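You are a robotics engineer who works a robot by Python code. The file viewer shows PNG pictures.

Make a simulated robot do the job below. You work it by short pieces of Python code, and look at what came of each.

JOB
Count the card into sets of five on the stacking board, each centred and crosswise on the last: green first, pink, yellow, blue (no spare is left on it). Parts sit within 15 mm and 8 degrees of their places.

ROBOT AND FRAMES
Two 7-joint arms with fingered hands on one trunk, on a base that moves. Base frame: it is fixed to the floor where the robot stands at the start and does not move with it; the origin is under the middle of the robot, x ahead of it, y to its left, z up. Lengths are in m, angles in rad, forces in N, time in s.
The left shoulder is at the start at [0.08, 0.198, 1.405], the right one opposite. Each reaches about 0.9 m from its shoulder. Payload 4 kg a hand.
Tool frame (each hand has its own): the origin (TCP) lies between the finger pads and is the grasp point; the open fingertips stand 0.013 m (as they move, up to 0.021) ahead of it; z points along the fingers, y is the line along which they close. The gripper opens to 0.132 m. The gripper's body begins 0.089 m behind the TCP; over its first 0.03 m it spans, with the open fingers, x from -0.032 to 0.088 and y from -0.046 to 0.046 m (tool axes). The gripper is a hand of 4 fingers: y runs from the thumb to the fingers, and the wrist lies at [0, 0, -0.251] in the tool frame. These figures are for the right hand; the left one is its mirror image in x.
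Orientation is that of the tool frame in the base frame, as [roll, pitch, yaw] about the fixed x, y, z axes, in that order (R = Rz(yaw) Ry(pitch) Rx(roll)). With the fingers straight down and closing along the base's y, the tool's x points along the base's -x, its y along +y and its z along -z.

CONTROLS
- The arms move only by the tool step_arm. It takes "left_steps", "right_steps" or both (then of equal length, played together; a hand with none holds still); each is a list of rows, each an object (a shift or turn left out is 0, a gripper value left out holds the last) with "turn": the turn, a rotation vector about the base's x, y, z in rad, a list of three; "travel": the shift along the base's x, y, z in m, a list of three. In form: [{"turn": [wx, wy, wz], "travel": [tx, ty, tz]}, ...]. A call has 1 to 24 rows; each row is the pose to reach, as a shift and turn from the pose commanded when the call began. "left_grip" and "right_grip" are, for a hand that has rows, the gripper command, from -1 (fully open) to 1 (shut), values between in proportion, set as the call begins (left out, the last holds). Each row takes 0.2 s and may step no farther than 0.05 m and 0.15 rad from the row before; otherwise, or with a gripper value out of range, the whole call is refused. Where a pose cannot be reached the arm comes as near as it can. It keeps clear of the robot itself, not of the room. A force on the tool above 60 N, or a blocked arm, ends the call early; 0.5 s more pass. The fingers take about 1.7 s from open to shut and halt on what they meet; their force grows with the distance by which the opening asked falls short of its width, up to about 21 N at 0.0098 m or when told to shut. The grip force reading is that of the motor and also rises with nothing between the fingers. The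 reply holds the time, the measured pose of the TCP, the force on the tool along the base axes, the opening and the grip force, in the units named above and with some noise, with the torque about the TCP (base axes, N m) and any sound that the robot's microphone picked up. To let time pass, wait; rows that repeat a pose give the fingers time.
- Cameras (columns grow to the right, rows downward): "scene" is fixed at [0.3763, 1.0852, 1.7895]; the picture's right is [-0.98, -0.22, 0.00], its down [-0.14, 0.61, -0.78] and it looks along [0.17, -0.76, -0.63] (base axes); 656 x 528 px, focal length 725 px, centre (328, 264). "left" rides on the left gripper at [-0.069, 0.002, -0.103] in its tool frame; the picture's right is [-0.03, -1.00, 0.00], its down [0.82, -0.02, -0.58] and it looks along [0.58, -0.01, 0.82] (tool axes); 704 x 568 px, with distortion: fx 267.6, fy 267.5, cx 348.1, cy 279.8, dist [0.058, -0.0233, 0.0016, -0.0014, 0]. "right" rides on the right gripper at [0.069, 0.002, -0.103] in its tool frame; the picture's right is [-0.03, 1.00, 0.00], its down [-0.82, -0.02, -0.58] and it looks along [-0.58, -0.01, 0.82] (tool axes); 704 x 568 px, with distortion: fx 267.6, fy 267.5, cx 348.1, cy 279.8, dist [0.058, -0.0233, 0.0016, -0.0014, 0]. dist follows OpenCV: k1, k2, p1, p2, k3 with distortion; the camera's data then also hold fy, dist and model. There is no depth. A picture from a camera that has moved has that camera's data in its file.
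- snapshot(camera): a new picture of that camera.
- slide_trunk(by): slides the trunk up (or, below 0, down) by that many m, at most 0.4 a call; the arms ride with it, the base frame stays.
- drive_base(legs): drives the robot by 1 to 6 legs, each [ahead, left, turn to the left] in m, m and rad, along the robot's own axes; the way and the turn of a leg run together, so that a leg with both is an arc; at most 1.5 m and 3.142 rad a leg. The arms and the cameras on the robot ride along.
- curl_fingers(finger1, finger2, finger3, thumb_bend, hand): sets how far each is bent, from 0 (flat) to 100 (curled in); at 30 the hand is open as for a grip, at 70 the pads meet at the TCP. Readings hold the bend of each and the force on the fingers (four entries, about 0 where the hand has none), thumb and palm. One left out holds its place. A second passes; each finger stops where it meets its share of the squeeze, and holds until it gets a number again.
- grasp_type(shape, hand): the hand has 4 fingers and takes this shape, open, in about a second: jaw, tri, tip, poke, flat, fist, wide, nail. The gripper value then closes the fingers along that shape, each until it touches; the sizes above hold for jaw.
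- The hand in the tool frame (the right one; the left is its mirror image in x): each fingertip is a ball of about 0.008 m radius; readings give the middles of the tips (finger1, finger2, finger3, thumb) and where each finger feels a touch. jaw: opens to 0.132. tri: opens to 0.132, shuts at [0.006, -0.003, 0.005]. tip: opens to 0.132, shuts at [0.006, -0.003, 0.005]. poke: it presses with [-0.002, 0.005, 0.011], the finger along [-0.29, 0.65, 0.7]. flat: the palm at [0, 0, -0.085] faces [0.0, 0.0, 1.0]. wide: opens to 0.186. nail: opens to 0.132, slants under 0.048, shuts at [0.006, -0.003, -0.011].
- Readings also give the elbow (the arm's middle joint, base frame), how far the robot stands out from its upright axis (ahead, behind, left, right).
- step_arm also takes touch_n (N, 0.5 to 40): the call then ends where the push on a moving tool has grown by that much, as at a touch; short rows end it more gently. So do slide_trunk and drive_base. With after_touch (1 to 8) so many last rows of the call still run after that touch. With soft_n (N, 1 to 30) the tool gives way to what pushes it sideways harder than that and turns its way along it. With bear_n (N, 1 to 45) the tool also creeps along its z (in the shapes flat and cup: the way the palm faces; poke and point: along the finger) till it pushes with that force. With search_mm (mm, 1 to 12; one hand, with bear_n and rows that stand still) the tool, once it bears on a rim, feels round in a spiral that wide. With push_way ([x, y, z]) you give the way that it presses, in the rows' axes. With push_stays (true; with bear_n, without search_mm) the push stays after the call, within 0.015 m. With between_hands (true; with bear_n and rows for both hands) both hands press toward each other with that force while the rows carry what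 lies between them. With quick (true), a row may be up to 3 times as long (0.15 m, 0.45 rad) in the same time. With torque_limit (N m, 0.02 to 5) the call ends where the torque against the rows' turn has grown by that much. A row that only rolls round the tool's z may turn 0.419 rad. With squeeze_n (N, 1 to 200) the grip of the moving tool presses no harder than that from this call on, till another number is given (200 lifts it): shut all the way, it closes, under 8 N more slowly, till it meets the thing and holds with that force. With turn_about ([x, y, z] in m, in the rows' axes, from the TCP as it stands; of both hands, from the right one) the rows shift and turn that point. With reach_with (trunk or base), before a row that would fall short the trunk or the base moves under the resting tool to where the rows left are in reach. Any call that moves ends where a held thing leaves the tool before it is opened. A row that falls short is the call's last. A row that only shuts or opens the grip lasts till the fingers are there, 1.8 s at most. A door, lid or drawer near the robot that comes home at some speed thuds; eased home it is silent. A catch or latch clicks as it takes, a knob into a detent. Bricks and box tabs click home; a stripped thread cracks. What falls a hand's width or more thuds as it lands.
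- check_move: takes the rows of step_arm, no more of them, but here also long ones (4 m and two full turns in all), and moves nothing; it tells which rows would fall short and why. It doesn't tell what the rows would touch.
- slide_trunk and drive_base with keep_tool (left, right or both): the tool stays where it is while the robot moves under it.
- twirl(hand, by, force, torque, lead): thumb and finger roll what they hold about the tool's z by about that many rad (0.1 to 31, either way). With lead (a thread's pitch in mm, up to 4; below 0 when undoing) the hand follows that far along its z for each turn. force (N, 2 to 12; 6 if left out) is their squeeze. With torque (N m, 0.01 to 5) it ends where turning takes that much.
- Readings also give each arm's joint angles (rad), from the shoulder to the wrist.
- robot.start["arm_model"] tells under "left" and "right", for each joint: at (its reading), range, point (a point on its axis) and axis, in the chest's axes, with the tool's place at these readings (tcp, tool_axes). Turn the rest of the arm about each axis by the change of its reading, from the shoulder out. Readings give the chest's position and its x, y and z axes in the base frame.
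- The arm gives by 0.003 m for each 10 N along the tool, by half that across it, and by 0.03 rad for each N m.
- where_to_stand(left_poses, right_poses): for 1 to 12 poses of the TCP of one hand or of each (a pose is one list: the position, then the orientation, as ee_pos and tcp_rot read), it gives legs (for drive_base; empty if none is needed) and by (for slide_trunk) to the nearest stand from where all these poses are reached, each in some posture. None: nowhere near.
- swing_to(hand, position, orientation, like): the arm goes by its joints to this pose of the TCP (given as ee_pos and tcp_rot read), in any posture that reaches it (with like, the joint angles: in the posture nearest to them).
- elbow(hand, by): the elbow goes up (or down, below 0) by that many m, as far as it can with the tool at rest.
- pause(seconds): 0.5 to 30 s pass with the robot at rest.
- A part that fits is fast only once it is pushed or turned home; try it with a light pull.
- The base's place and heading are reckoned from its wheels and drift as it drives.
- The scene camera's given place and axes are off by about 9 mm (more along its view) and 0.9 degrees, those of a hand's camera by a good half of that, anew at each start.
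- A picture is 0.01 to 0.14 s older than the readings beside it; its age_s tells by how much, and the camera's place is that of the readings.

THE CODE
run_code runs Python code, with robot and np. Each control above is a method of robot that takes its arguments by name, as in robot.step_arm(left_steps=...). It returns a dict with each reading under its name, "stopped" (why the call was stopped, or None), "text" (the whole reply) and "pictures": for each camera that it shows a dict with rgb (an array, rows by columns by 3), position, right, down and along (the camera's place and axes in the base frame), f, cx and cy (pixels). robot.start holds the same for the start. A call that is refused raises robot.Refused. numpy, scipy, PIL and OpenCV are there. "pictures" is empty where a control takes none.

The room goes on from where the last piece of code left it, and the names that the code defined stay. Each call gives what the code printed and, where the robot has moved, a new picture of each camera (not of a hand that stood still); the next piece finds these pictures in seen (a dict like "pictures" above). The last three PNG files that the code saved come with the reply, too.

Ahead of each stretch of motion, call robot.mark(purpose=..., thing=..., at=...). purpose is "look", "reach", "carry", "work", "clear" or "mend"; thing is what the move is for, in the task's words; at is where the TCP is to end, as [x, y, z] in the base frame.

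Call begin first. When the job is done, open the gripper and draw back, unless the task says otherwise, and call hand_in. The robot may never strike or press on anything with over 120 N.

Request:
begin()

```text
The code runs in /workdir/runs/start0.
clock: 0.0
left_ee_pos: [0.4645, 0.5371, 1.0306]
left_tcp_rot: [-3.139, -0.002, -3.141]
left_contact_force: [-0.1, 0.0, 0.7]
left_torque: [-0.01, 0.0, 0.0]
left_finger_gap: 0.1319
left_gripper_force: 0.0
left_shape: jaw
left_bend: [30.0, 30.0, 30.0, 30.0]
left_finger forces: [0.0, 0.0, 0.0, 0.0, 0.1, 0.0]
left_fingertips: [[-0.018, 0.0741, 0.0047], [0.0179, 0.0734, 0.0055], [0.0183, -0.0739, 0.005], [-0.0179, -0.0731, 0.005]]
left_joint angles: [0.724, 0.426, 0.471, 1.154, 1.89, 2.813, 2.737]
left_elbow: [0.2476, 0.3423, 1.1746]
right_ee_pos: [0.3583, -0.1499, 1.0602]
right_tcp_rot: [-3.141, -0.001, 3.139]
right_contact_force: [-0.1, 0.2, 0.4]
right_torque: [0.03, -0.01, -0.01]
right_finger_gap: 0.1319
right_gripper_force: 0.0
right_shape: jaw
right_bend: [30.0, 30.0, 30.0, 30.0]
right_finger forces: [0.0, 0.1, 0.1, 0.1, 0.0, 0.0]
right_fingertips: [[0.0187, 0.0738, 0.0047], [-0.0176, 0.0742, 0.0053], [-0.018, -0.0744, 0.0052], [0.0184, -0.0752, 0.0046]]
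right_joint angles: [-0.169, -0.969, 1.644, 1.386, 1.847, 2.861, 0.445]
right_elbow: [0.0766, -0.1949, 1.203]
trunk travel left (down, up): [-0.814, 0.026]
robot x, y, heading: [-0.0059, -0.0033, 0.005]
stands out: [0.559, 0.275, 0.62, 0.281]
chest position: [0.0021, 0.0005, 1.4051]
chest axes: [[1.0, 0.0, -0.0016], [0.0, 1.0, -0.0011], [0.0016, 0.0011, 1.0]]
at 0 s; pictures: scene, right, left
```

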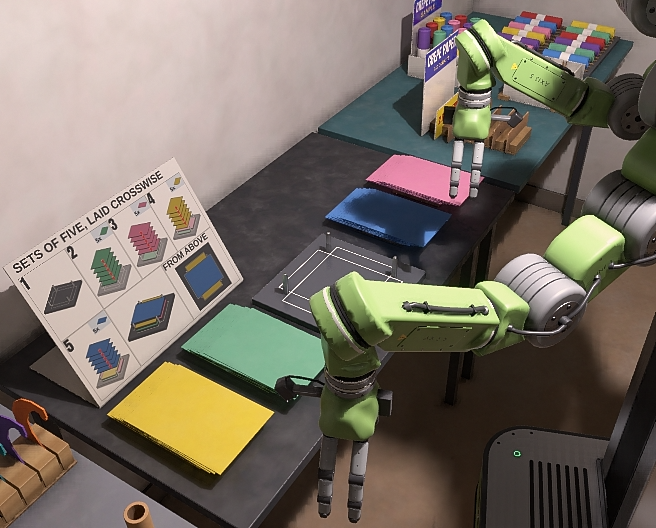

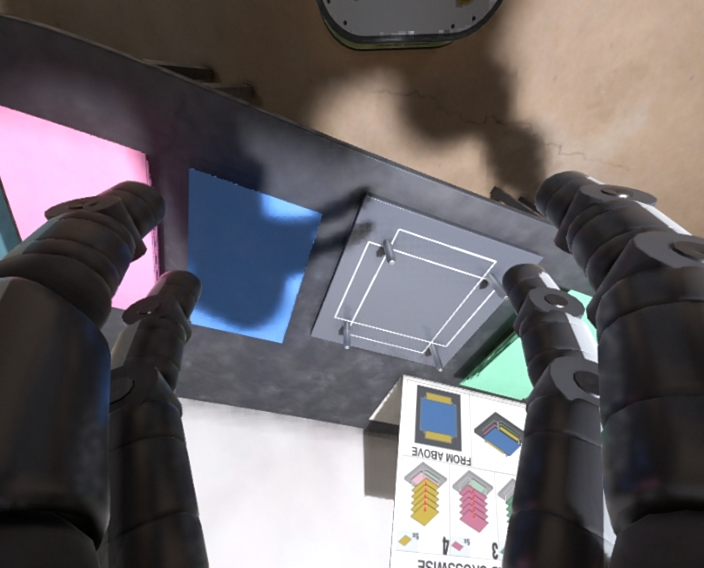

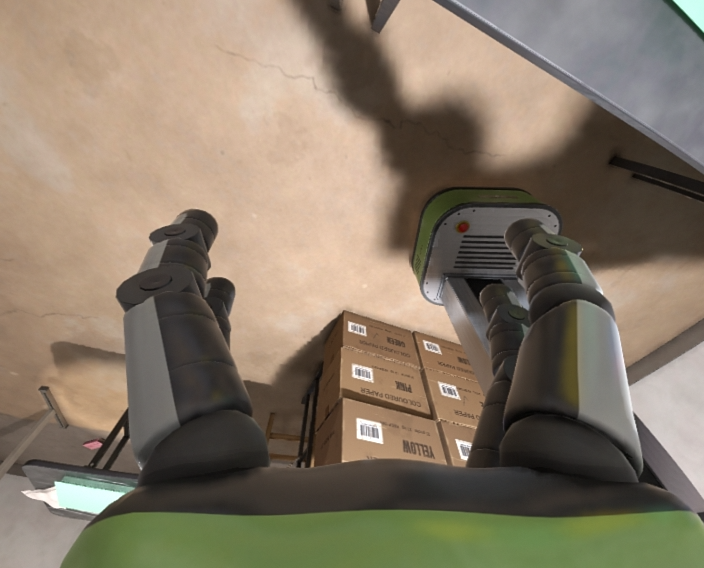

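```python
from PIL import Image
import cv2, json
S=robot.start
print(S.keys())
for k,p in S['pictures'].items():
    print(k,{a:(b if a!='rgb' else b.shape) for a,b in p.items()})
print(S['arm_model'])
def crop(img,box,s,name):
    im=Image.fromarray(img).crop(box); im=im.resize((im.width*s,im.height*s),Image.LANCZOS); im.save(name)
sc=S['pictures']['scene']['rgb']
crop(sc,(0,140,260,420),4,'a.png')
crop(sc,(230,130,520,340),4,'b.png')
crop(sc,(90,290,350,490),5,'c.png')
```

```text
dict_keys(['stopped', 'text', 'clock', 'left_ee_pos', 'left_tcp_rot', 'left_contact_force', 'left_torque', 'left_finger_gap', 'left_gripper_force', 'left_shape', 'left_bend', 'left_finger forces', 'left_fingertips', 'left_joint angles', 'left_elbow', 'right_ee_pos', 'right_tcp_rot', 'right_contact_force', 'right_torque', 'right_finger_gap', 'right_gripper_force', 'right_shape', 'right_bend', 'right_finger forces', 'right_fingertips', 'right_joint angles', 'right_elbow', 'trunk travel left (down, up)', 'robot x, y, heading', 'stands out', 'chest position', 'chest axes', 'pictures', 'arm_model'])
scene {'position': array([0.3763, 1.0852, 1.7895]), 'right': array([-0.9757, -0.2193,  0.    ]), 'down': array([-0.1374,  0.6114, -0.7793]), 'along': array([ 0.1709, -0.7604, -0.6266]), 'f': 725.3, 'cx': 328.0, 'cy': 264.0, 'age_s': 0.096, 'rgb': (528, 656, 3)}
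right {'position': array([ 0.2896, -0.1476,  1.166 ]), 'right': array([ 2.470e-02,  9.997e-01, -3.000e-04]), 'down': array([ 0.8168, -0.02  ,  0.5765]), 'along': array([ 0.5764, -0.0144, -0.8171]), 'f': 267.6, 'cx': 348.1, 'cy': 279.8, 'fy': 267.5, 'dist': array([ 0.058 , -0.0233,  0.0016, -0.0014,  0.    ]), 'model': 'radial', 'age_s': 0.116, 'rgb': (568, 704, 3)}
left {'position': array([0.5352, 0.5378, 1.1338]), 'right': array([ 0.024 , -0.9997,  0.0018]), 'down': array([-0.8149, -0.0185,  0.5793]), 'along': array([-0.5791, -0.0153, -0.8151]), 'f': 267.6, 'cx': 348.1, 'cy': 279.8, 'fy': 267.5, 'dist': array([ 0.058 , -0.0233,  0.0016, -0.0014,  0.    ]), 'model': 'radial', 'age_s': 0.107, 'rgb': (568, 704, 3)}
{'left': {'at': [0.72466, 0.42534, 0.47089, 1.15296, 1.89037, 2.81382, 2.7365], 'range': [[-1.8675, 1.8675], [-1.15192, 2.16421], [-0.45379, 1.65806], [0.03491, 2.56563], [-2.86234, 2.86234], [-2.86234, 2.86234], [-3.00197, 3.00197]], 'point': [[0.0776, 0.1959, 0.1005], [0.0777, 0.196, 0.0005], [0.1299, 0.2421, -0.1524], [0.245, 0.3441, -0.2288], [0.3223, 0.4125, -0.2157], [0.4601, 0.5345, -0.1198], [0.4603, 0.5346, -0.1898]], 'axis': [[-0.0016, -0.0011, 1.0], [0.6629, -0.7487, 0.0003], [0.6629, -0.7487, 0.0003], [0.6629, -0.7487, 0.0003], [-0.664, -0.588, -0.462], [-0.797, -0.3419, 0.4979], [-0.0023, -0.0012, 1.0]], 'slides': [False, False, False, False, False, False, False], 'tcp': [0.4607, 0.5348, -0.3712], 'tool_axes': [[-1.0, -0.0001, -0.0023], [-0.0001, 1.0, 0.0012], [0.0023, 0.0012, -1.0]]}, 'right': {'at': [-0.16947, -0.96936, 1.64358, 1.38666, 1.84673, 2.86007, 0.44558], 'range': [[-1.8675, 1.8675], [-1.15192, 2.16421], [-0.45379, 1.65806], [0.03491, 2.56563], [-2.86234, 2.86234], [-2.86234, 2.86234], [-3.00197, 3.00197]], 'point': [[0.0776, -0.1991, 0.1001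], [0.0777, -0.199, 0.0001], [-0.0586, -0.2223, -0.0952], [0.0726, -0.1997, -0.2037], [0.1742, -0.1824, -0.1893], [0.3545, -0.1516, -0.0913], [0.3547, -0.1515, -0.1613]], 'axis': [[0.0016, 0.0011, -1.0], [0.1687, -0.9857, -0.0008], [0.1687, -0.9857, -0.0008], [0.1687, -0.9857, -0.0008], [0.8689, 0.1484, 0.4722], [0.7825, 0.3737, -0.498], [0.0022, 0.0011, -1.0]], 'slides': [False, False, False, False, False, False, False], 'tcp': [0.3551, -0.1513, -0.3427], 'tool_axes': [[-1.0, 0.0, -0.0022], [0.0, 1.0, 0.0011], [0.0022, 0.0011, -1.0]]}}
at 0 s; pictures: a.png, b.png, c.png
```

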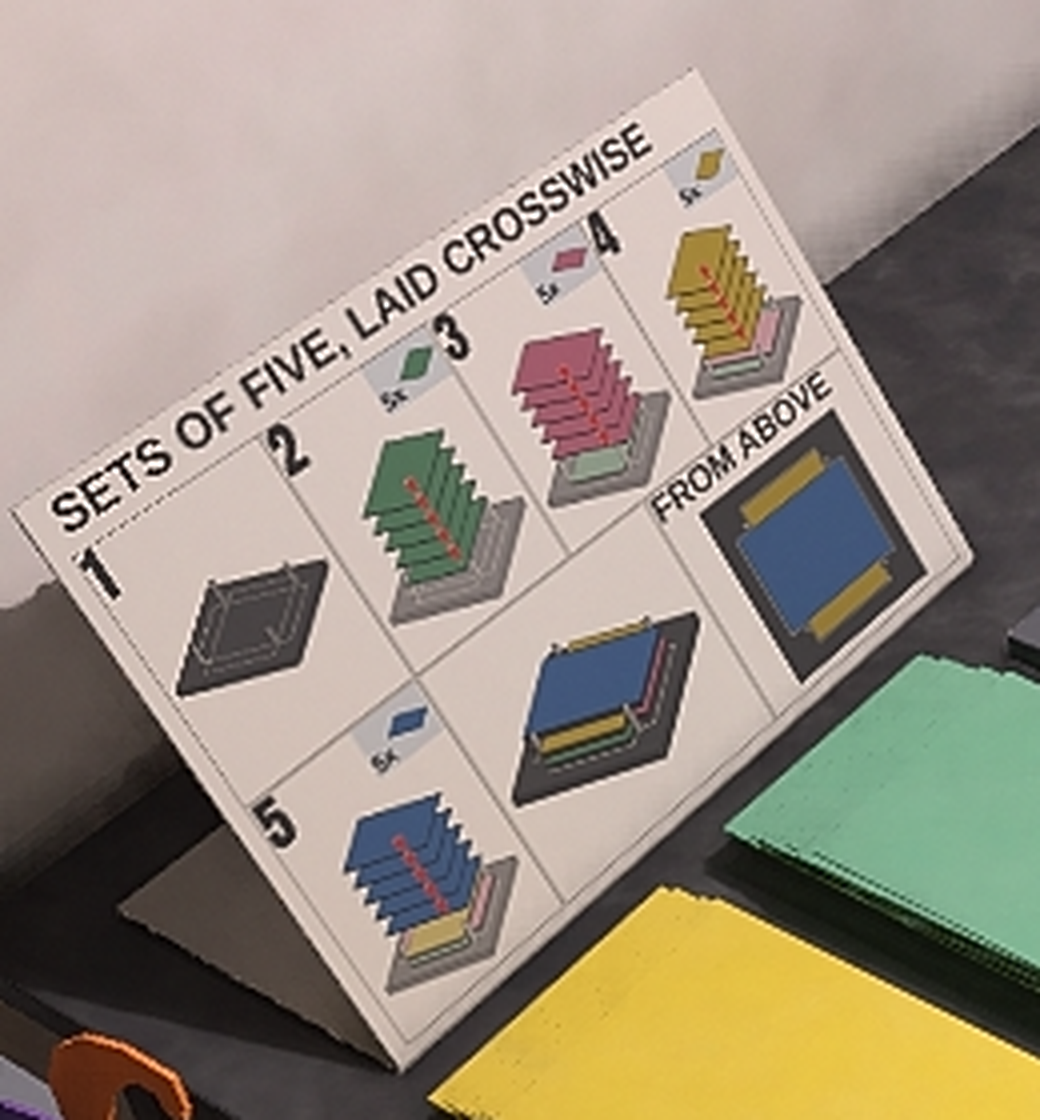

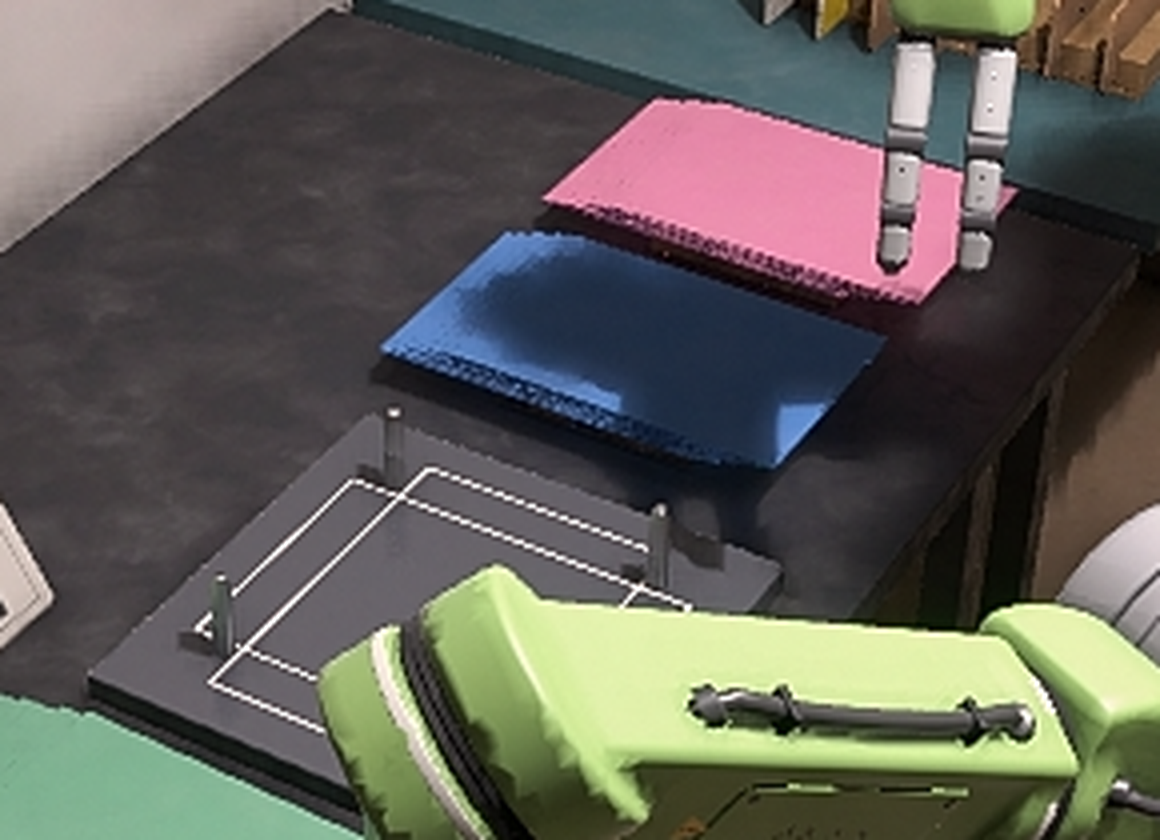

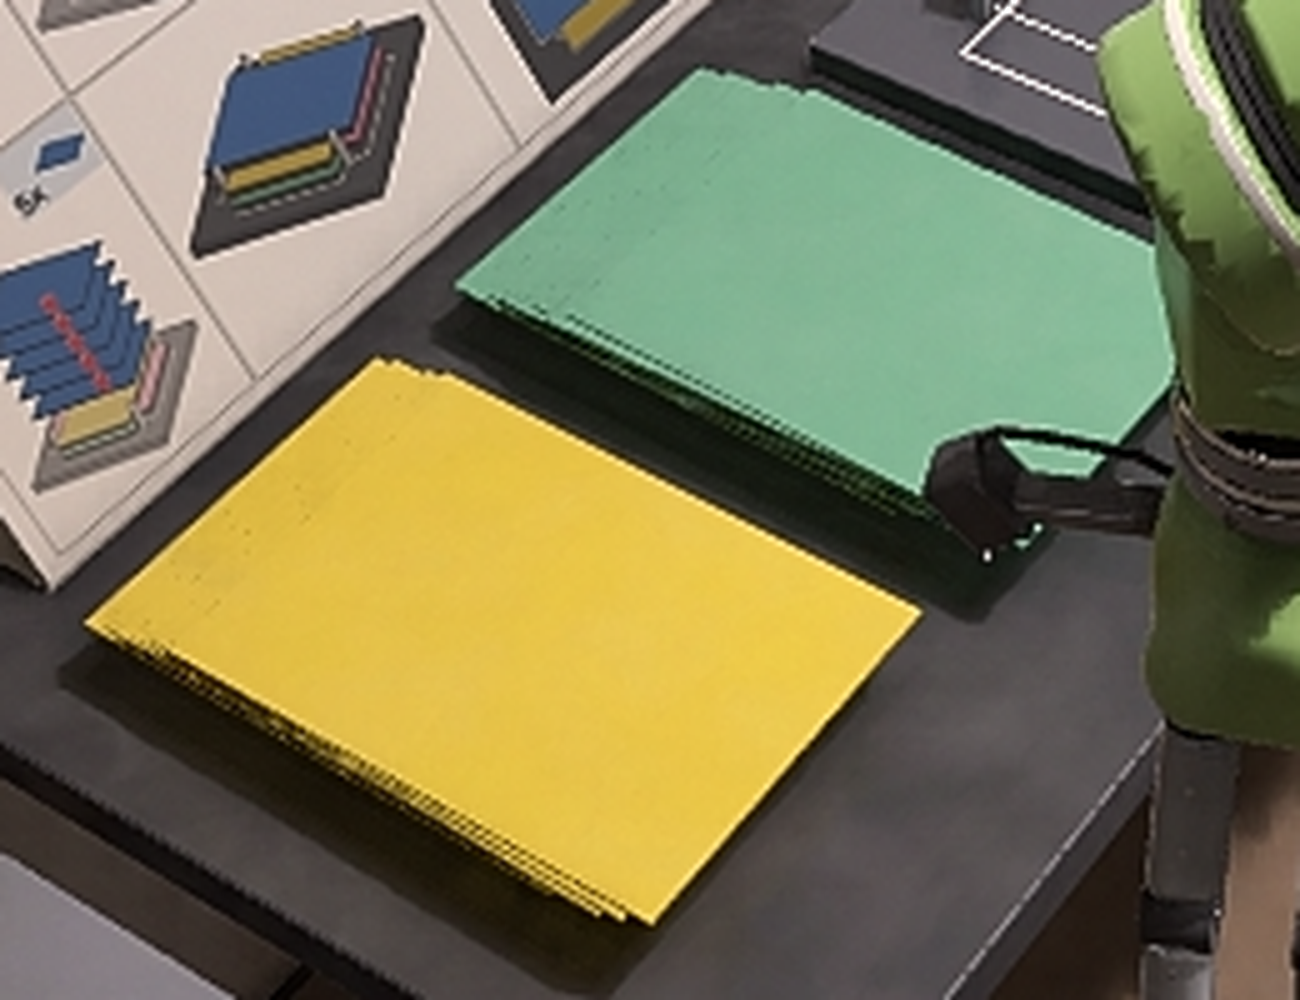

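```python
def snap(cam,n=1):
    ims=[];
    for i in range(n):
        r=robot.snapshot(camera=cam); p=r['pictures'][cam]; ims.append(p['rgb'].astype(float))
    p=dict(p); p['rgb']=np.clip(np.mean(ims,0),0,255).astype(np.uint8); return p
sc0=snap('scene',6); r0=snap('right',6); l0=snap('left',2)
crop(r0['rgb'],(0,80,350,360),4,'a.png')
crop(r0['rgb'],(290,170,620,420),4,'b.png')
g=(255*(sc0['rgb']/255.)**0.5).astype(np.uint8)
crop(g,(310,140,500,260),7,'c.png')
```

```text
at 0 s; pictures: a.png, b.png, c.png
```

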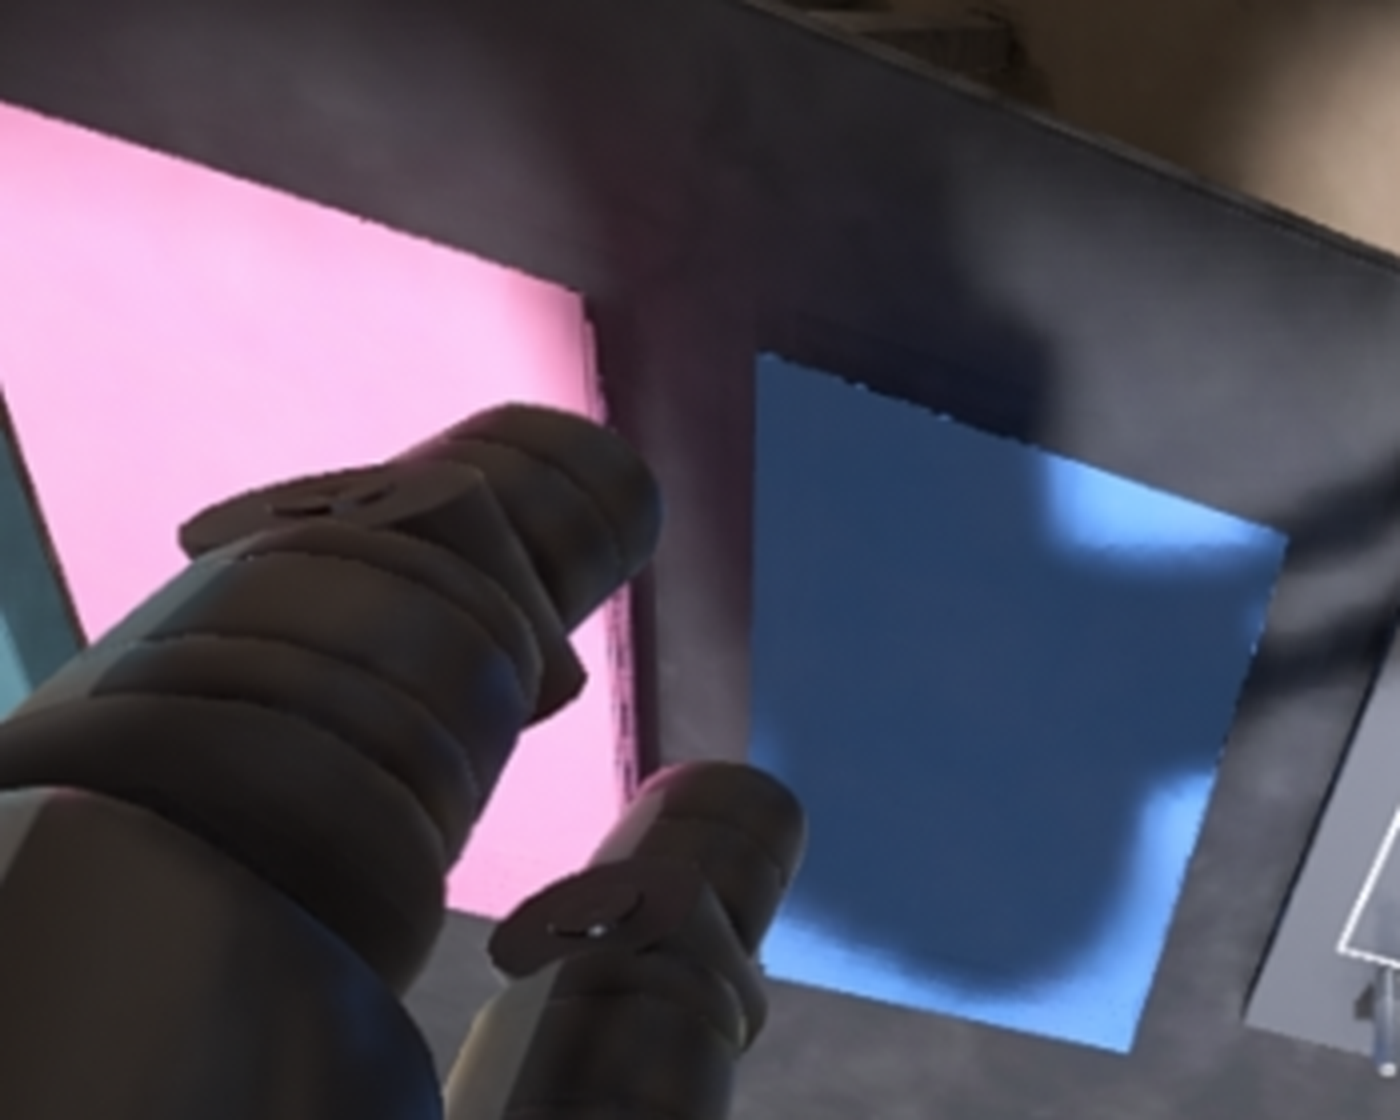

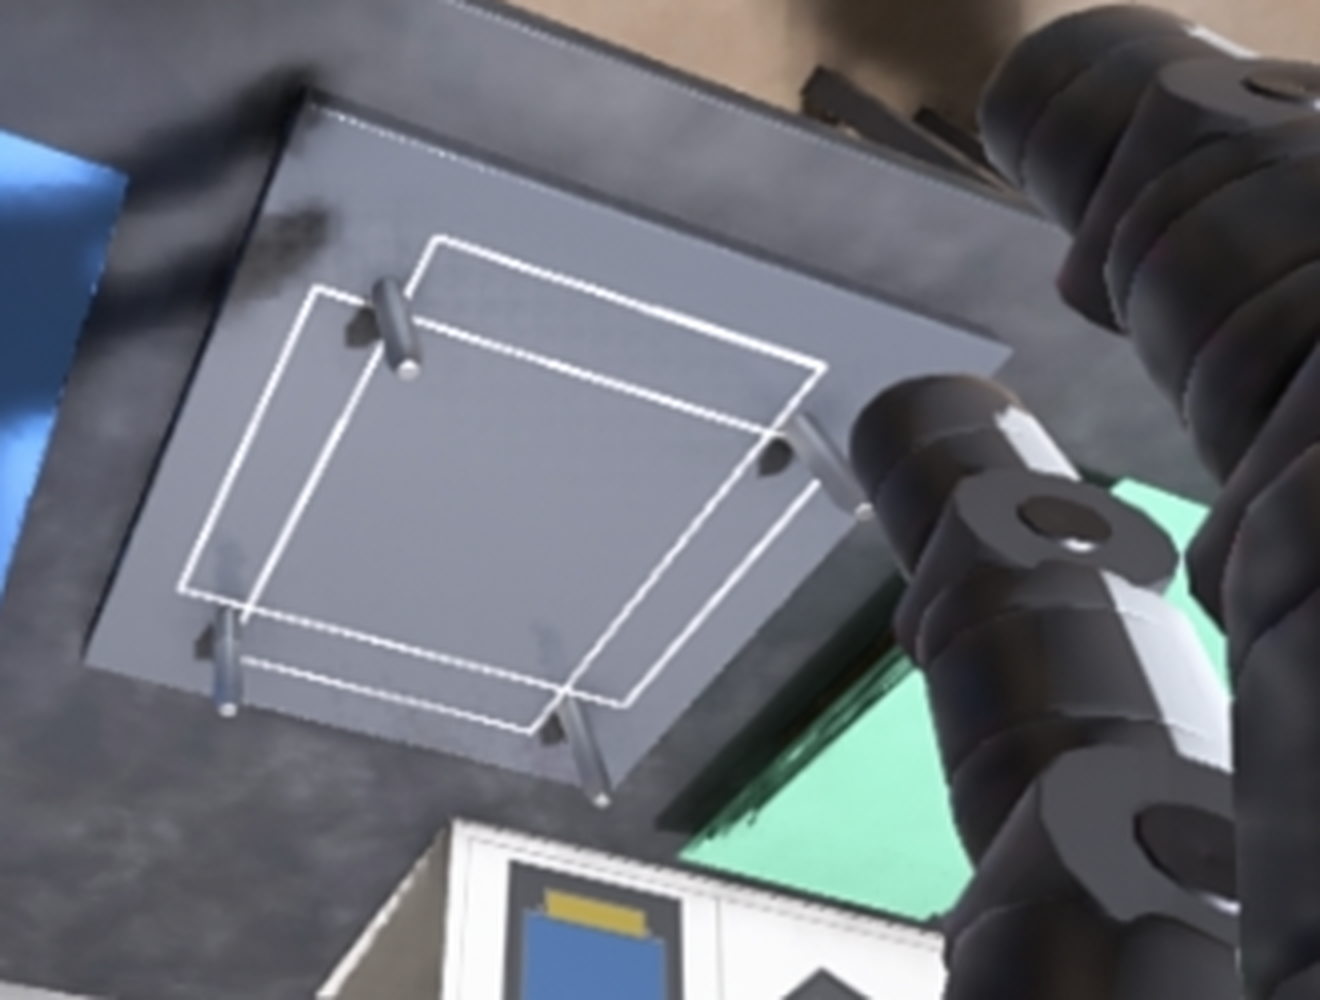

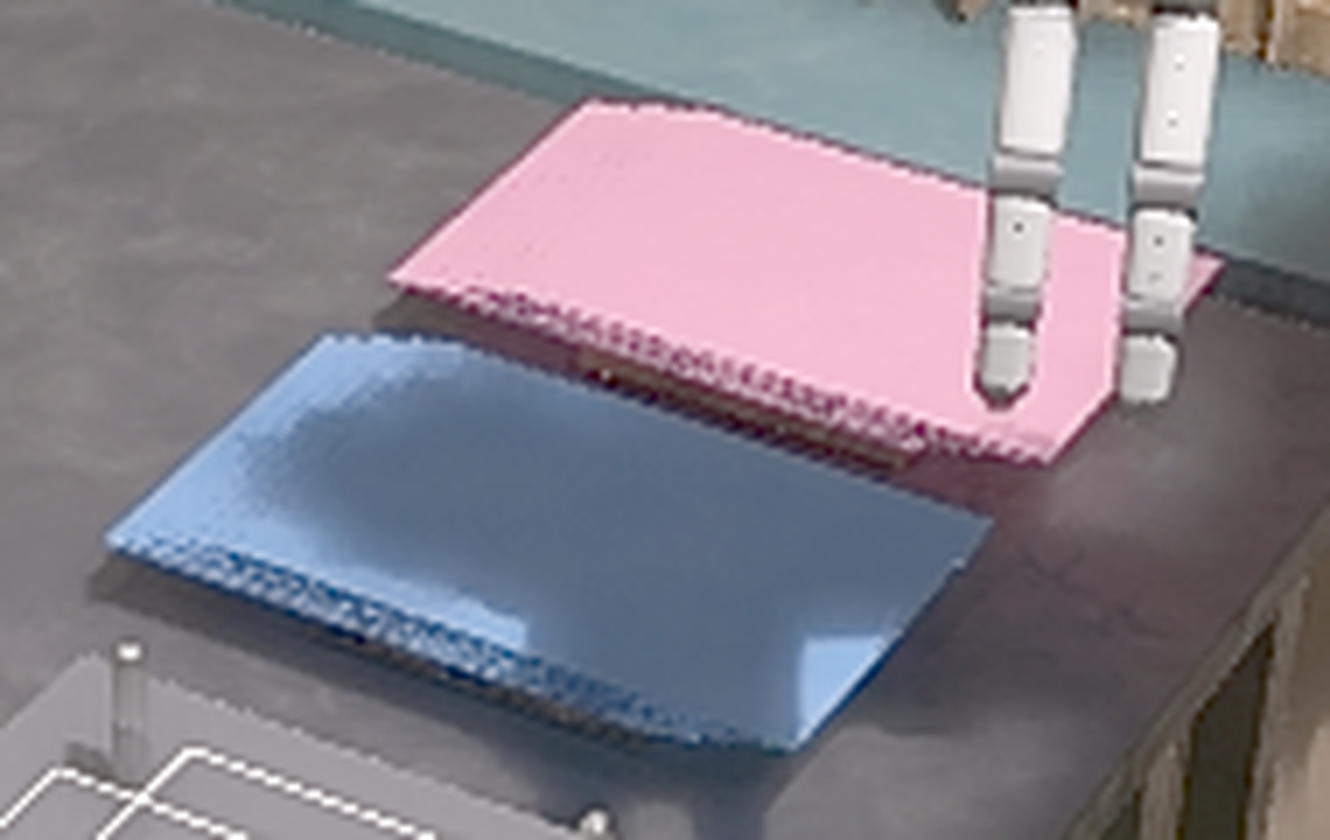

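```python
from scipy.spatial.transform import Rotation as Rot
from scipy.optimize import least_squares
np.set_printoptions(precision=4,suppress=True,linewidth=160)
def Kd(p):
    K=np.array([[p['f'],0,p['cx']],[0,p.get('fy',p['f']),p['cy']],[0,0,1.]]); d=np.array(p.get('dist',np.zeros(5)),float); return K,d
def Rc(p): return np.array([p['right'],p['down'],p['along']]).T
def ray(p,uv):
    K,d=Kd(p); x=cv2.undistortPointsIter(np.array([[uv]],float),K,d,None,None,(3,100,1e-10))[0,0]
    v=Rc(p)@np.array([x[0],x[1],1]); return np.array(p['position']),v/np.linalg.norm(v)
def proj(p,P):
    K,d=Kd(p); P=np.atleast_2d(P); c=(P-p['position'])@Rc(p)
    return cv2.projectPoints(c.astype(float),np.zeros(3),np.zeros(3),K,d)[0][:,0]
def onz(p,uv,z):
    o,v=ray(p,uv); return o+v*(z-o[2])/v[2]
def tri(obs):
    A=np.zeros((3,3));b=np.zeros(3);rs=[ray(p,uv) for p,uv in obs]
    for o,v in rs:
        M=np.eye(3)-np.outer(v,v);A+=M;b+=M@o
    X=np.linalg.solve(A,b); return X,[round(float(np.linalg.norm(np.cross(X-o,v))),4) for o,v in rs]
def c2(off,s): return lambda x,y:(off[0]+(x+.5)/s-.5,off[1]+(y+.5)/s-.5)
rb=c2((290,170),4); ra=c2((0,80),4); sb=c2((230,130),4); scc=c2((90,290),5); s7=c2((310,140),7)
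prs={'board far right':(sb(372,413),rb(86,662)),'board near right':(sb(780,565),rb(310,100)),
'B far right':(sb(430,468),rb(181,588)),'A far right':(sb(355,481),rb(222,655)),'A far left':(sb(197,628),rb(530,733)),'B far left':(sb(209,683),rb(625,706)),
'A near right':(sb(690,607),rb(438,238)),'peg far right':(sb(394,412),rb(228,710)),'peg near right':(sb(660,510),rb(408,369)),'peg far left':(sb(220,578),rb(602,800)),
'blue near right':(s7(992,520),ra(757,352)),'blue near left':(s7(797,750),ra(1288,537)),'blue far left':(s7(105,542),ra(1130,1052)),'blue far right':(s7(325,337),ra(762,975)),
'pink near left':(s7(1050,461),ra(583,292)),'green far right':(scc(700,68),rb(678,856))}
for k,(a,b) in prs.items(): print(k,*tri([(sc0,a),(r0,b)]))
```

```text
board far right [ 0.6845 -0.2309  0.7945] [0.0006, 0.0006]
board near right [ 0.4226 -0.1274  0.8016] [0.0162, 0.0162]
B far right [ 0.6383 -0.1823  0.7959] [0.0031, 0.0031]
A far right [ 0.6787 -0.1632  0.797 ] [0.0004, 0.0004]
A far left [ 0.7266 -0.0097  0.8077] [0.0008, 0.0008]
B far left [0.7073 0.0332 0.8092] [0.0021, 0.0021]
A near right [ 0.4688 -0.0794  0.8045] [0.0118, 0.0118]
peg far right [ 0.6555 -0.1594  0.8513] [0.0004, 0.0004]
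peg near right [ 0.4924 -0.095   0.8535] [0.0097, 0.0097]
peg far left [0.7077 0.0082 0.8601] [0.0001, 0.0001]
blue near right [ 0.3857 -0.359   0.7973] [0.0168, 0.0168]
blue near left [ 0.438  -0.1902  0.8179] [0.0124, 0.0124]
blue far left [ 0.6937 -0.2872  0.8014] [0.0015, 0.0015]
blue far right [ 0.651  -0.4586  0.7835] [0.003, 0.003]
pink near left [ 0.369  -0.4098  0.7908] [0.017, 0.017]
green far right [0.8052 0.075  0.8221] [0.001, 0.001]
at 0 s; pictures: none, as the robot has not moved
```

```python
for z in (0.80,0.85):
  print(z)
  for k,(a,b) in prs.items(): print(k,onz(sc0,a,z)[:2],onz(r0,b,z)[:2])
def topview(p,z,x0,x1,y0,y1,res=0.001,name=None,gamma=1):
    xs=np.arange(x1,x0,-res); ys=np.arange(y1,y0,-res)
    X,Y=np.meshgrid(xs,ys,indexing='ij'); P=np.stack([X,Y,np.full_like(X,z)],-1).reshape(-1,3)
    K,d=Kd(p); c=(P-p['position'])@Rc(p); x=c[:,0]/c[:,2]; y=c[:,1]/c[:,2]; r2=x*x+y*y
    k=1+d[0]*r2+d[1]*r2*r2
    u=K[0,0]*(x*k+2*d[2]*x*y+d[3]*(r2+2*x*x))+K[0,2]; v=K[1,1]*(y*k+d[2]*(r2+2*y*y)+2*d[3]*x*y)+K[1,2]
    bad=(c[:,2]<=0)|(r2>3.2); u[bad]=-10
    im=cv2.remap(p['rgb'],u.reshape(X.shape).astype(np.float32),v.reshape(X.shape).astype(np.float32),cv2.INTER_CUBIC)
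    if gamma!=1: im=(255*(im/255.)**gamma).astype(np.uint8)
    if name: Image.fromarray(im).save(name)
    return im
topview(sc0,0.8,0.2,1.1,-0.8,0.7,0.001,'a.png',0.7); topview(r0,0.8,0.2,1.1,-0.8,0.7,0.001,'b.png',0.7);
```

```text
0.8
board far right [ 0.6833 -0.2243] [ 0.678  -0.2293]
board near right [ 0.4381 -0.1382] [ 0.4064 -0.1246]
B far right [ 0.6398 -0.1808] [ 0.6306 -0.1806]
A far right [ 0.6782 -0.16  ] [ 0.675  -0.1629]
A far left [ 0.73   -0.0192] [ 0.7349 -0.0066]
B far left [0.7123 0.0212] [0.715  0.0379]
A near right [ 0.4804 -0.0928] [ 0.4582 -0.0766]
peg far right [ 0.6712 -0.2281] [ 0.7145 -0.1611]
peg near right [ 0.5083 -0.1714] [ 0.5144 -0.0837]
peg far left [ 0.7292 -0.0615] [0.7897 0.0389]
blue near right [ 0.4014 -0.366 ] [ 0.3684 -0.3514]
blue near left [ 0.4508 -0.2229] [ 0.4321 -0.1888]
blue far left [ 0.693  -0.2871] [ 0.6973 -0.2888]
blue far right [ 0.6446 -0.4285] [ 0.6389 -0.4482]
pink near left [ 0.3851 -0.4062] [ 0.3506 -0.3972]
green far right [0.8141 0.053 ] [0.84   0.0893]
0.85
board far right [ 0.6678 -0.1582] [ 0.6249 -0.2182]
board near right [ 0.435  -0.0763] [ 0.3905 -0.1277]
B far right [ 0.6265 -0.1168] [ 0.584  -0.1761]
A far right [ 0.6629 -0.097 ] [ 0.6223 -0.1608]
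A far left [0.7122 0.0366] [ 0.674  -0.0259]
B far left [0.6953 0.075 ] [0.6569 0.0126]
A near right [ 0.4752 -0.0332] [ 0.4352 -0.0863]
peg far right [ 0.6563 -0.1617] [ 0.6564 -0.1593]
peg near right [ 0.5016 -0.1079] [ 0.4837 -0.0924]
peg far left [ 0.7113 -0.0036] [0.7214 0.0134]
blue near right [ 0.4002 -0.2927] [ 0.3576 -0.3235]
blue near left [ 0.4471 -0.1568] [ 0.4126 -0.1832]
blue far left [ 0.677  -0.2178] [ 0.6416 -0.2695]
blue far right [ 0.6311 -0.352 ] [ 0.5912 -0.4072]
pink near left [ 0.3846 -0.3308] [ 0.3423 -0.3631]
green far right [0.7919 0.1051] [0.7648 0.057 ]
at 0 s; pictures: a.png, b.png
```

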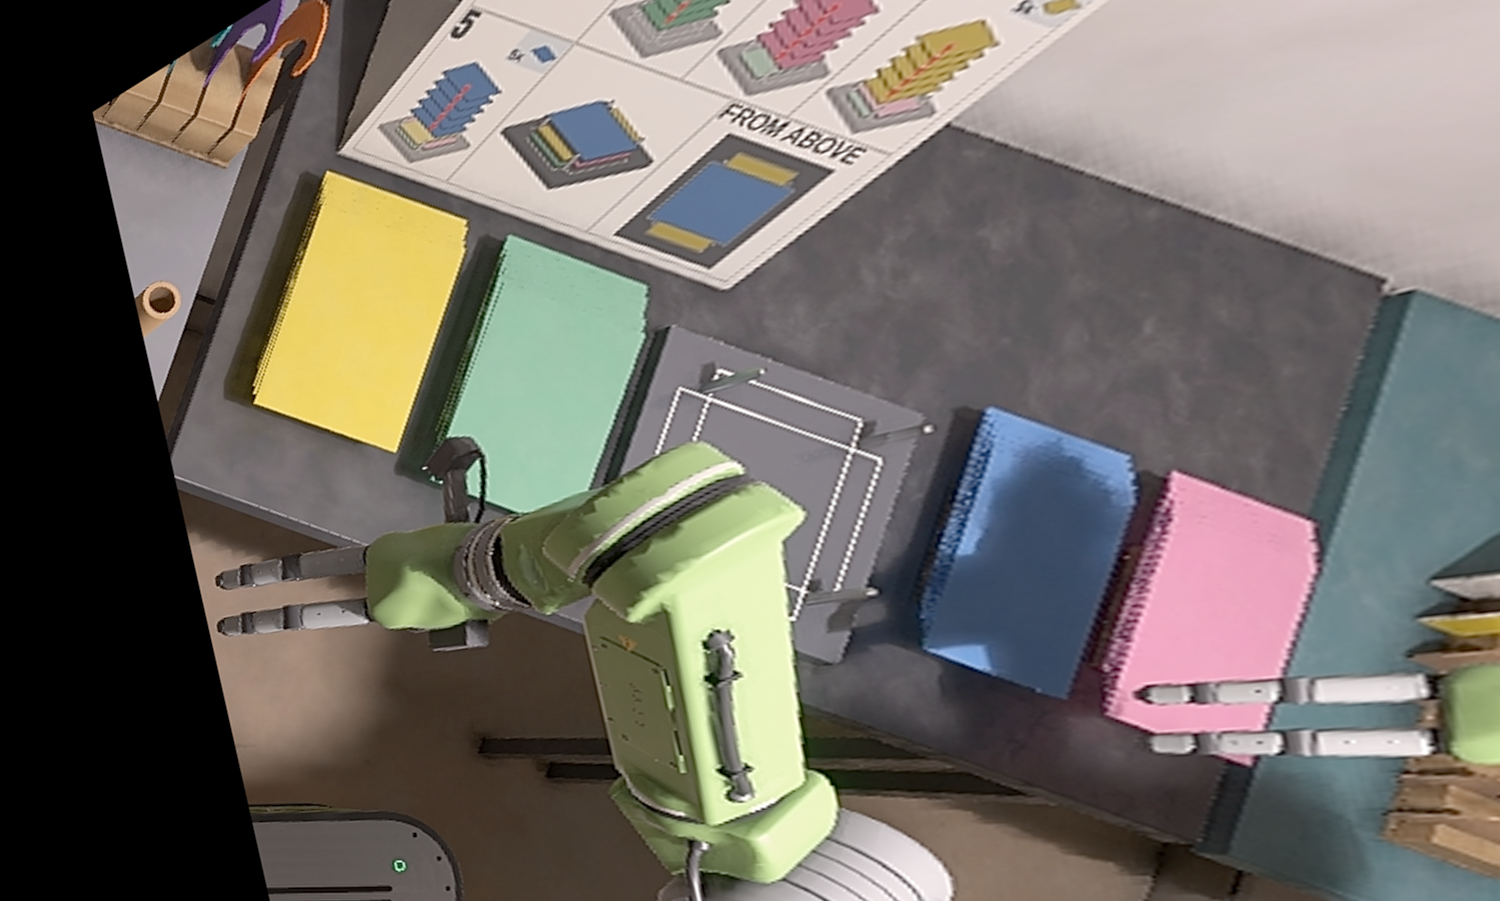

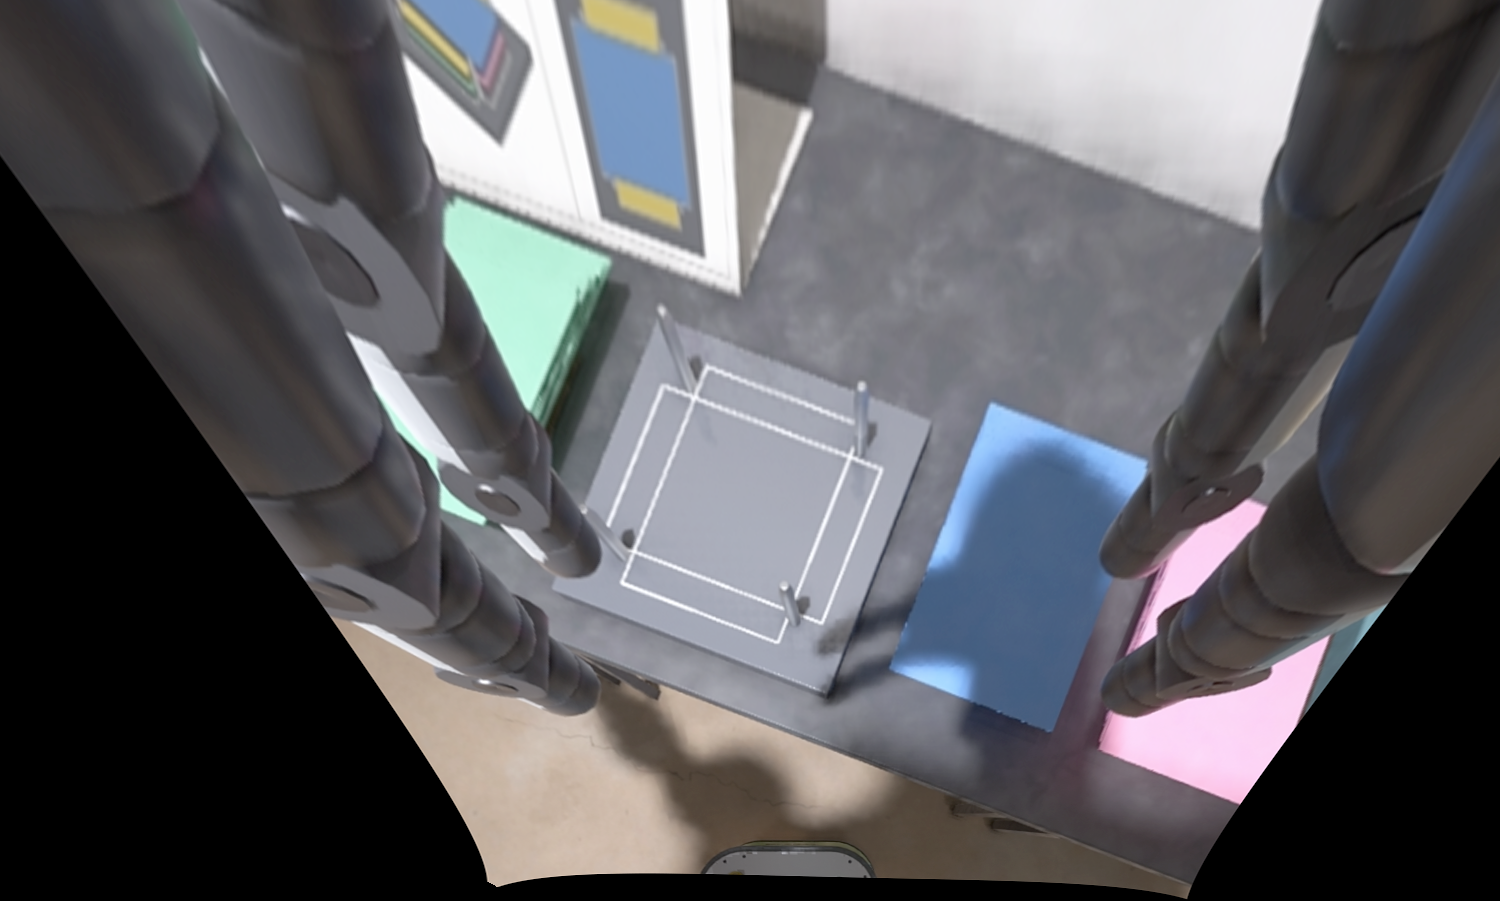

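```python
def RT(r,h): return Rot.from_euler('xyz',r[h+'_tcp_rot']).as_matrix(),np.array(r[h+'_ee_pos'])
def tips(r,h):
    R,t=RT(r,h); return np.array(r[h+'_fingertips'])@R.T+t
from PIL import ImageDraw
def cropm(img,box,s,name,pts=(),gamma=1,col=(255,0,0)):
    if gamma!=1: img=(255*(img/255.)**gamma).astype(np.uint8)
    im=Image.fromarray(img).crop(box); im=im.resize((im.width*s,im.height*s),Image.BICUBIC); d=ImageDraw.Draw(im)
    for u,v in pts:
        x=(u+.5-box[0])*s-.5;y=(v+.5-box[1])*s-.5; d.ellipse([x-3,y-3,x+3,y+3],outline=col)
    im.save(name)
pr=proj(sc0,tips(S,'right')); pl=proj(sc0,tips(S,'left')); print(pr,pl)
cropm(sc0['rgb'],(420,90,520,220),8,'a.png',pr); cropm(sc0['rgb'],(270,380,400,528),7,'b.png',pl)
cropm(r0['rgb'],(0,0,704,568),2,'c.png',proj(r0,tips(S,'right')),0.7)
```

```text
[[485.5102 191.8625]
 [465.6003 189.88  ]
 [471.1589 150.2929]
 [489.6041 151.8538]] [[328.323  510.1102]
 [358.2776 515.8964]
 [379.3229 418.4884]
 [352.4557 414.2909]]
at 0 s; pictures: a.png, b.png, c.png
```

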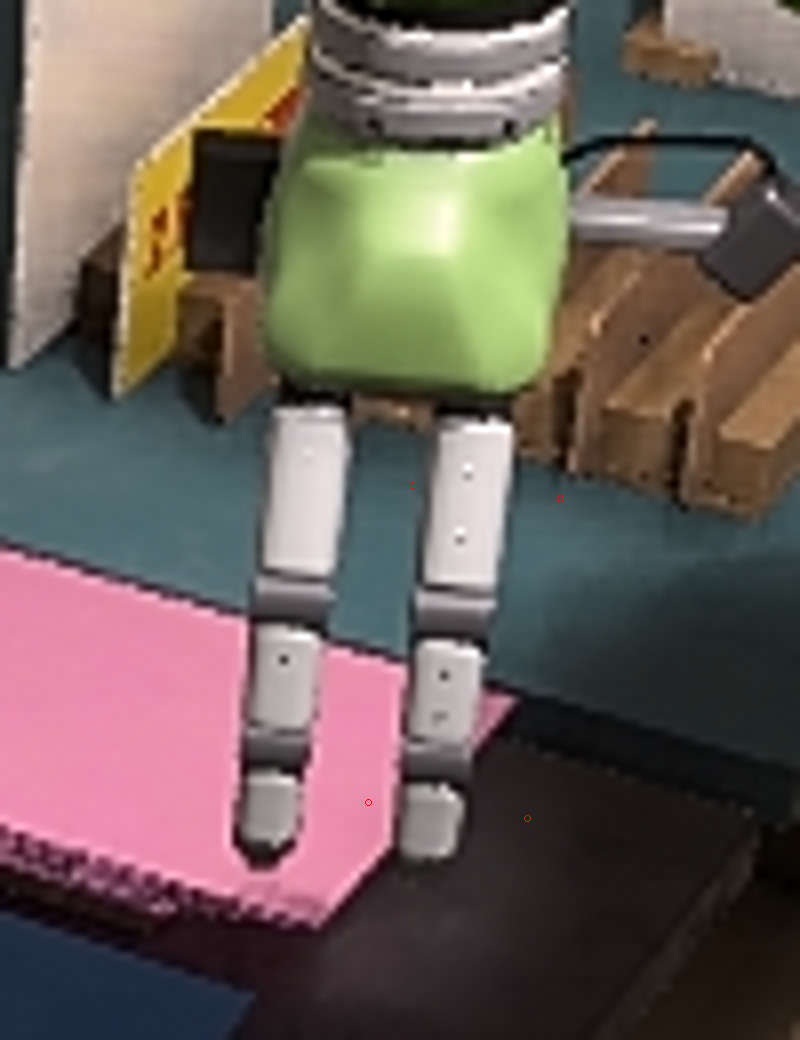

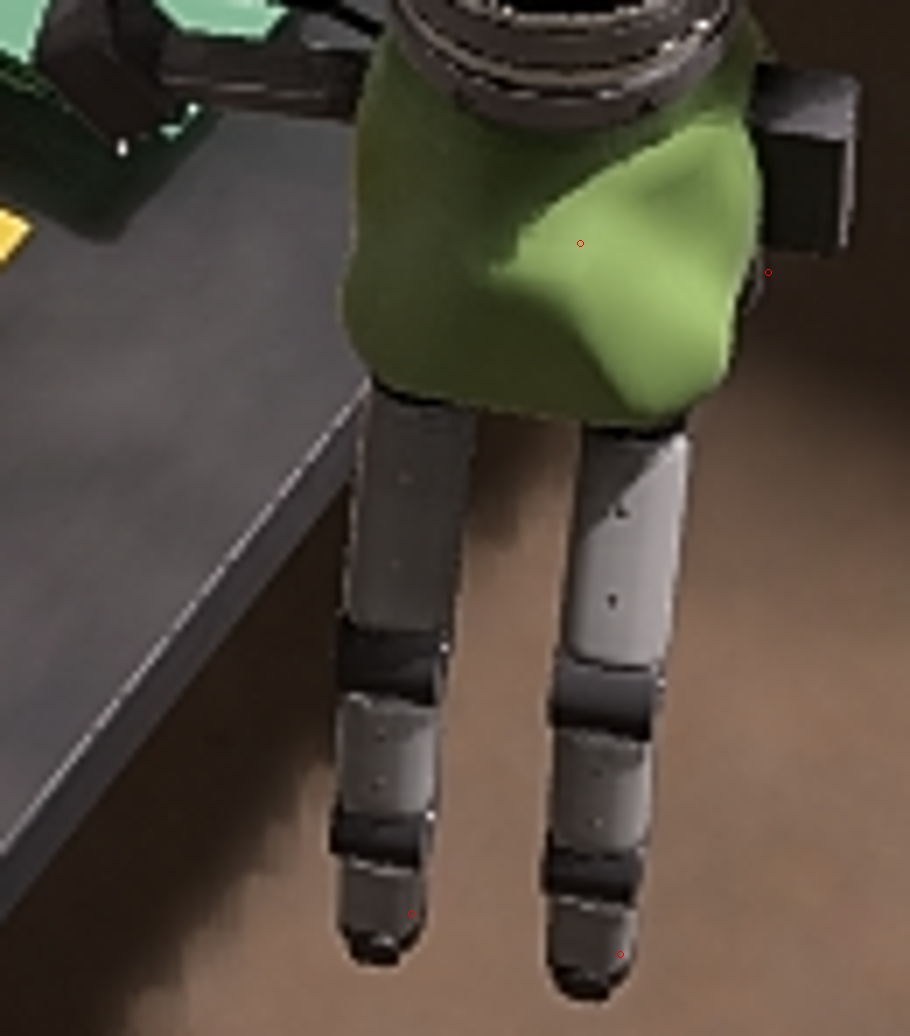

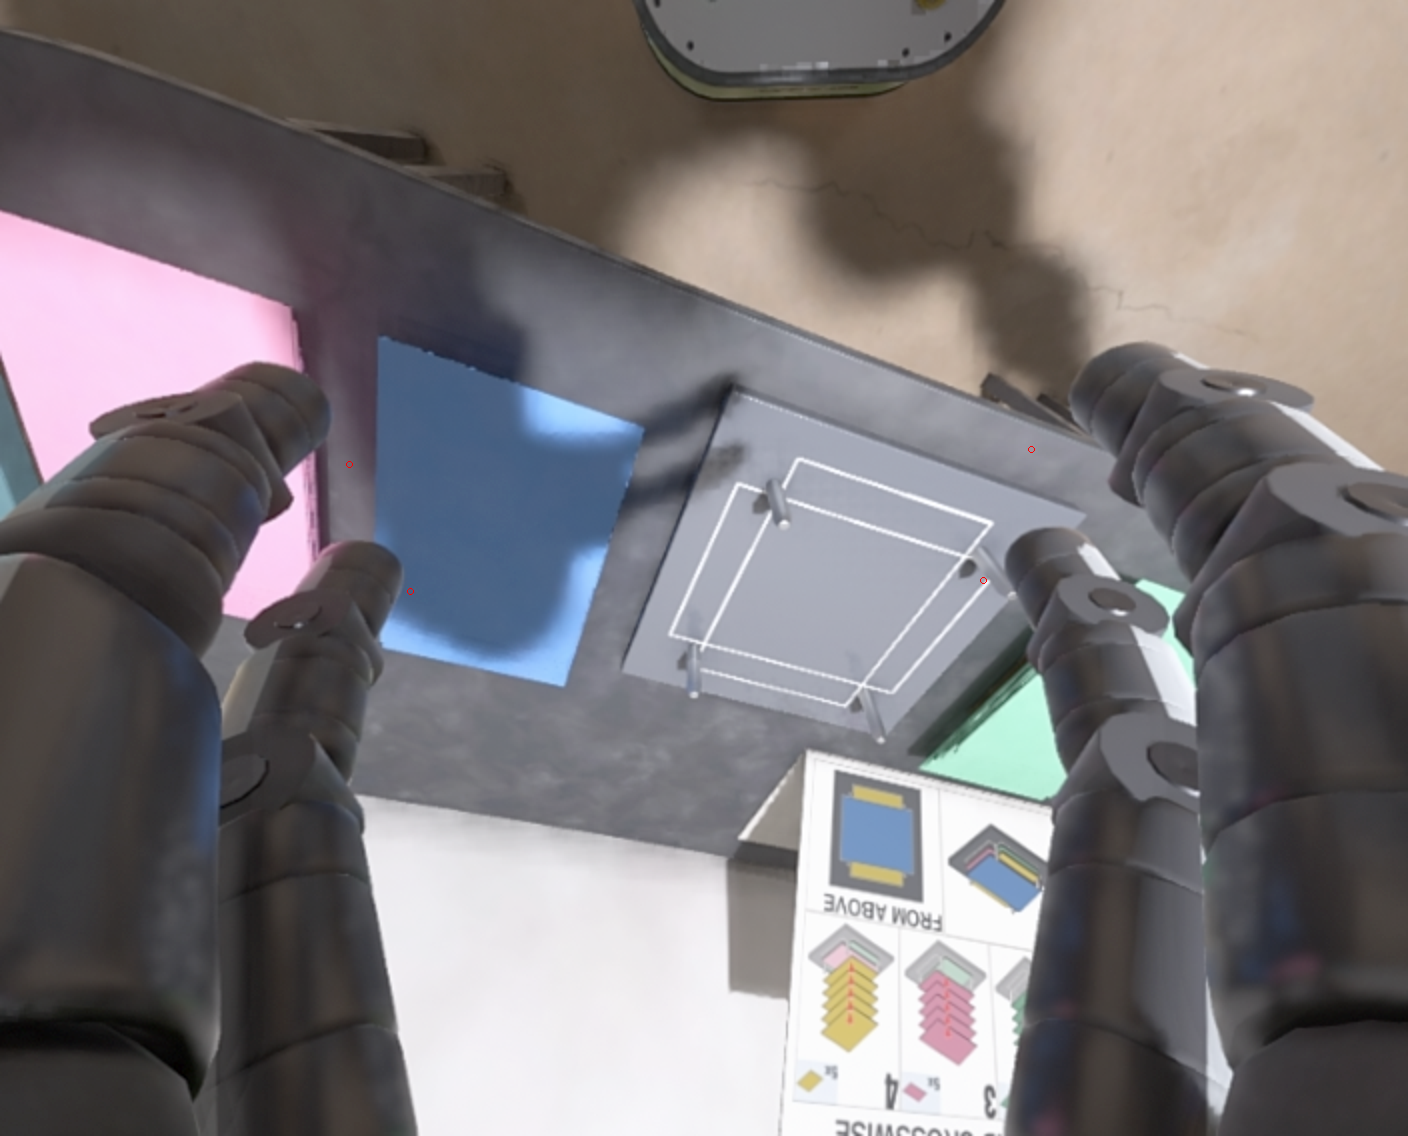

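```python
def grid(img,box,s,name,pts=(),gamma=1,step=10):
    if gamma!=1: img=(255*(img/255.)**gamma).astype(np.uint8)
    im=Image.fromarray(img).crop(box); im=im.resize((im.width*s,im.height*s),Image.BICUBIC); d=ImageDraw.Draw(im)
    for u in range((box[0]//step+1)*step,box[2],step):
        x=(u+.5-box[0])*s-.5; d.line([x,0,x,8],fill=(255,255,0)); d.text((x+2,8),str(u),fill=(255,255,0))
    for v in range((box[1]//step+1)*step,box[3],step):
        y=(v+.5-box[1])*s-.5; d.line([0,y,8,y],fill=(255,255,0)); d.text((10,y-4),str(v),fill=(255,255,0))
    for u,v in pts:
        x=(u+.5-box[0])*s-.5;y=(v+.5-box[1])*s-.5; d.ellipse([x-3,y-3,x+3,y+3],outline=(255,0,0))
    if name: im.save(name)
    return im
grid(l0['rgb'],(100,190,660,520),2,'a.png',proj(l0,tips(S,'left')),0.6,50)
grid(sc0['rgb'],(100,350,290,490),7,'b.png',(),0.5)
grid(sc0['rgb'],(170,290,340,420),8,'c.png',(),0.5);
```

```text
at 0 s; pictures: a.png, b.png, c.png
```

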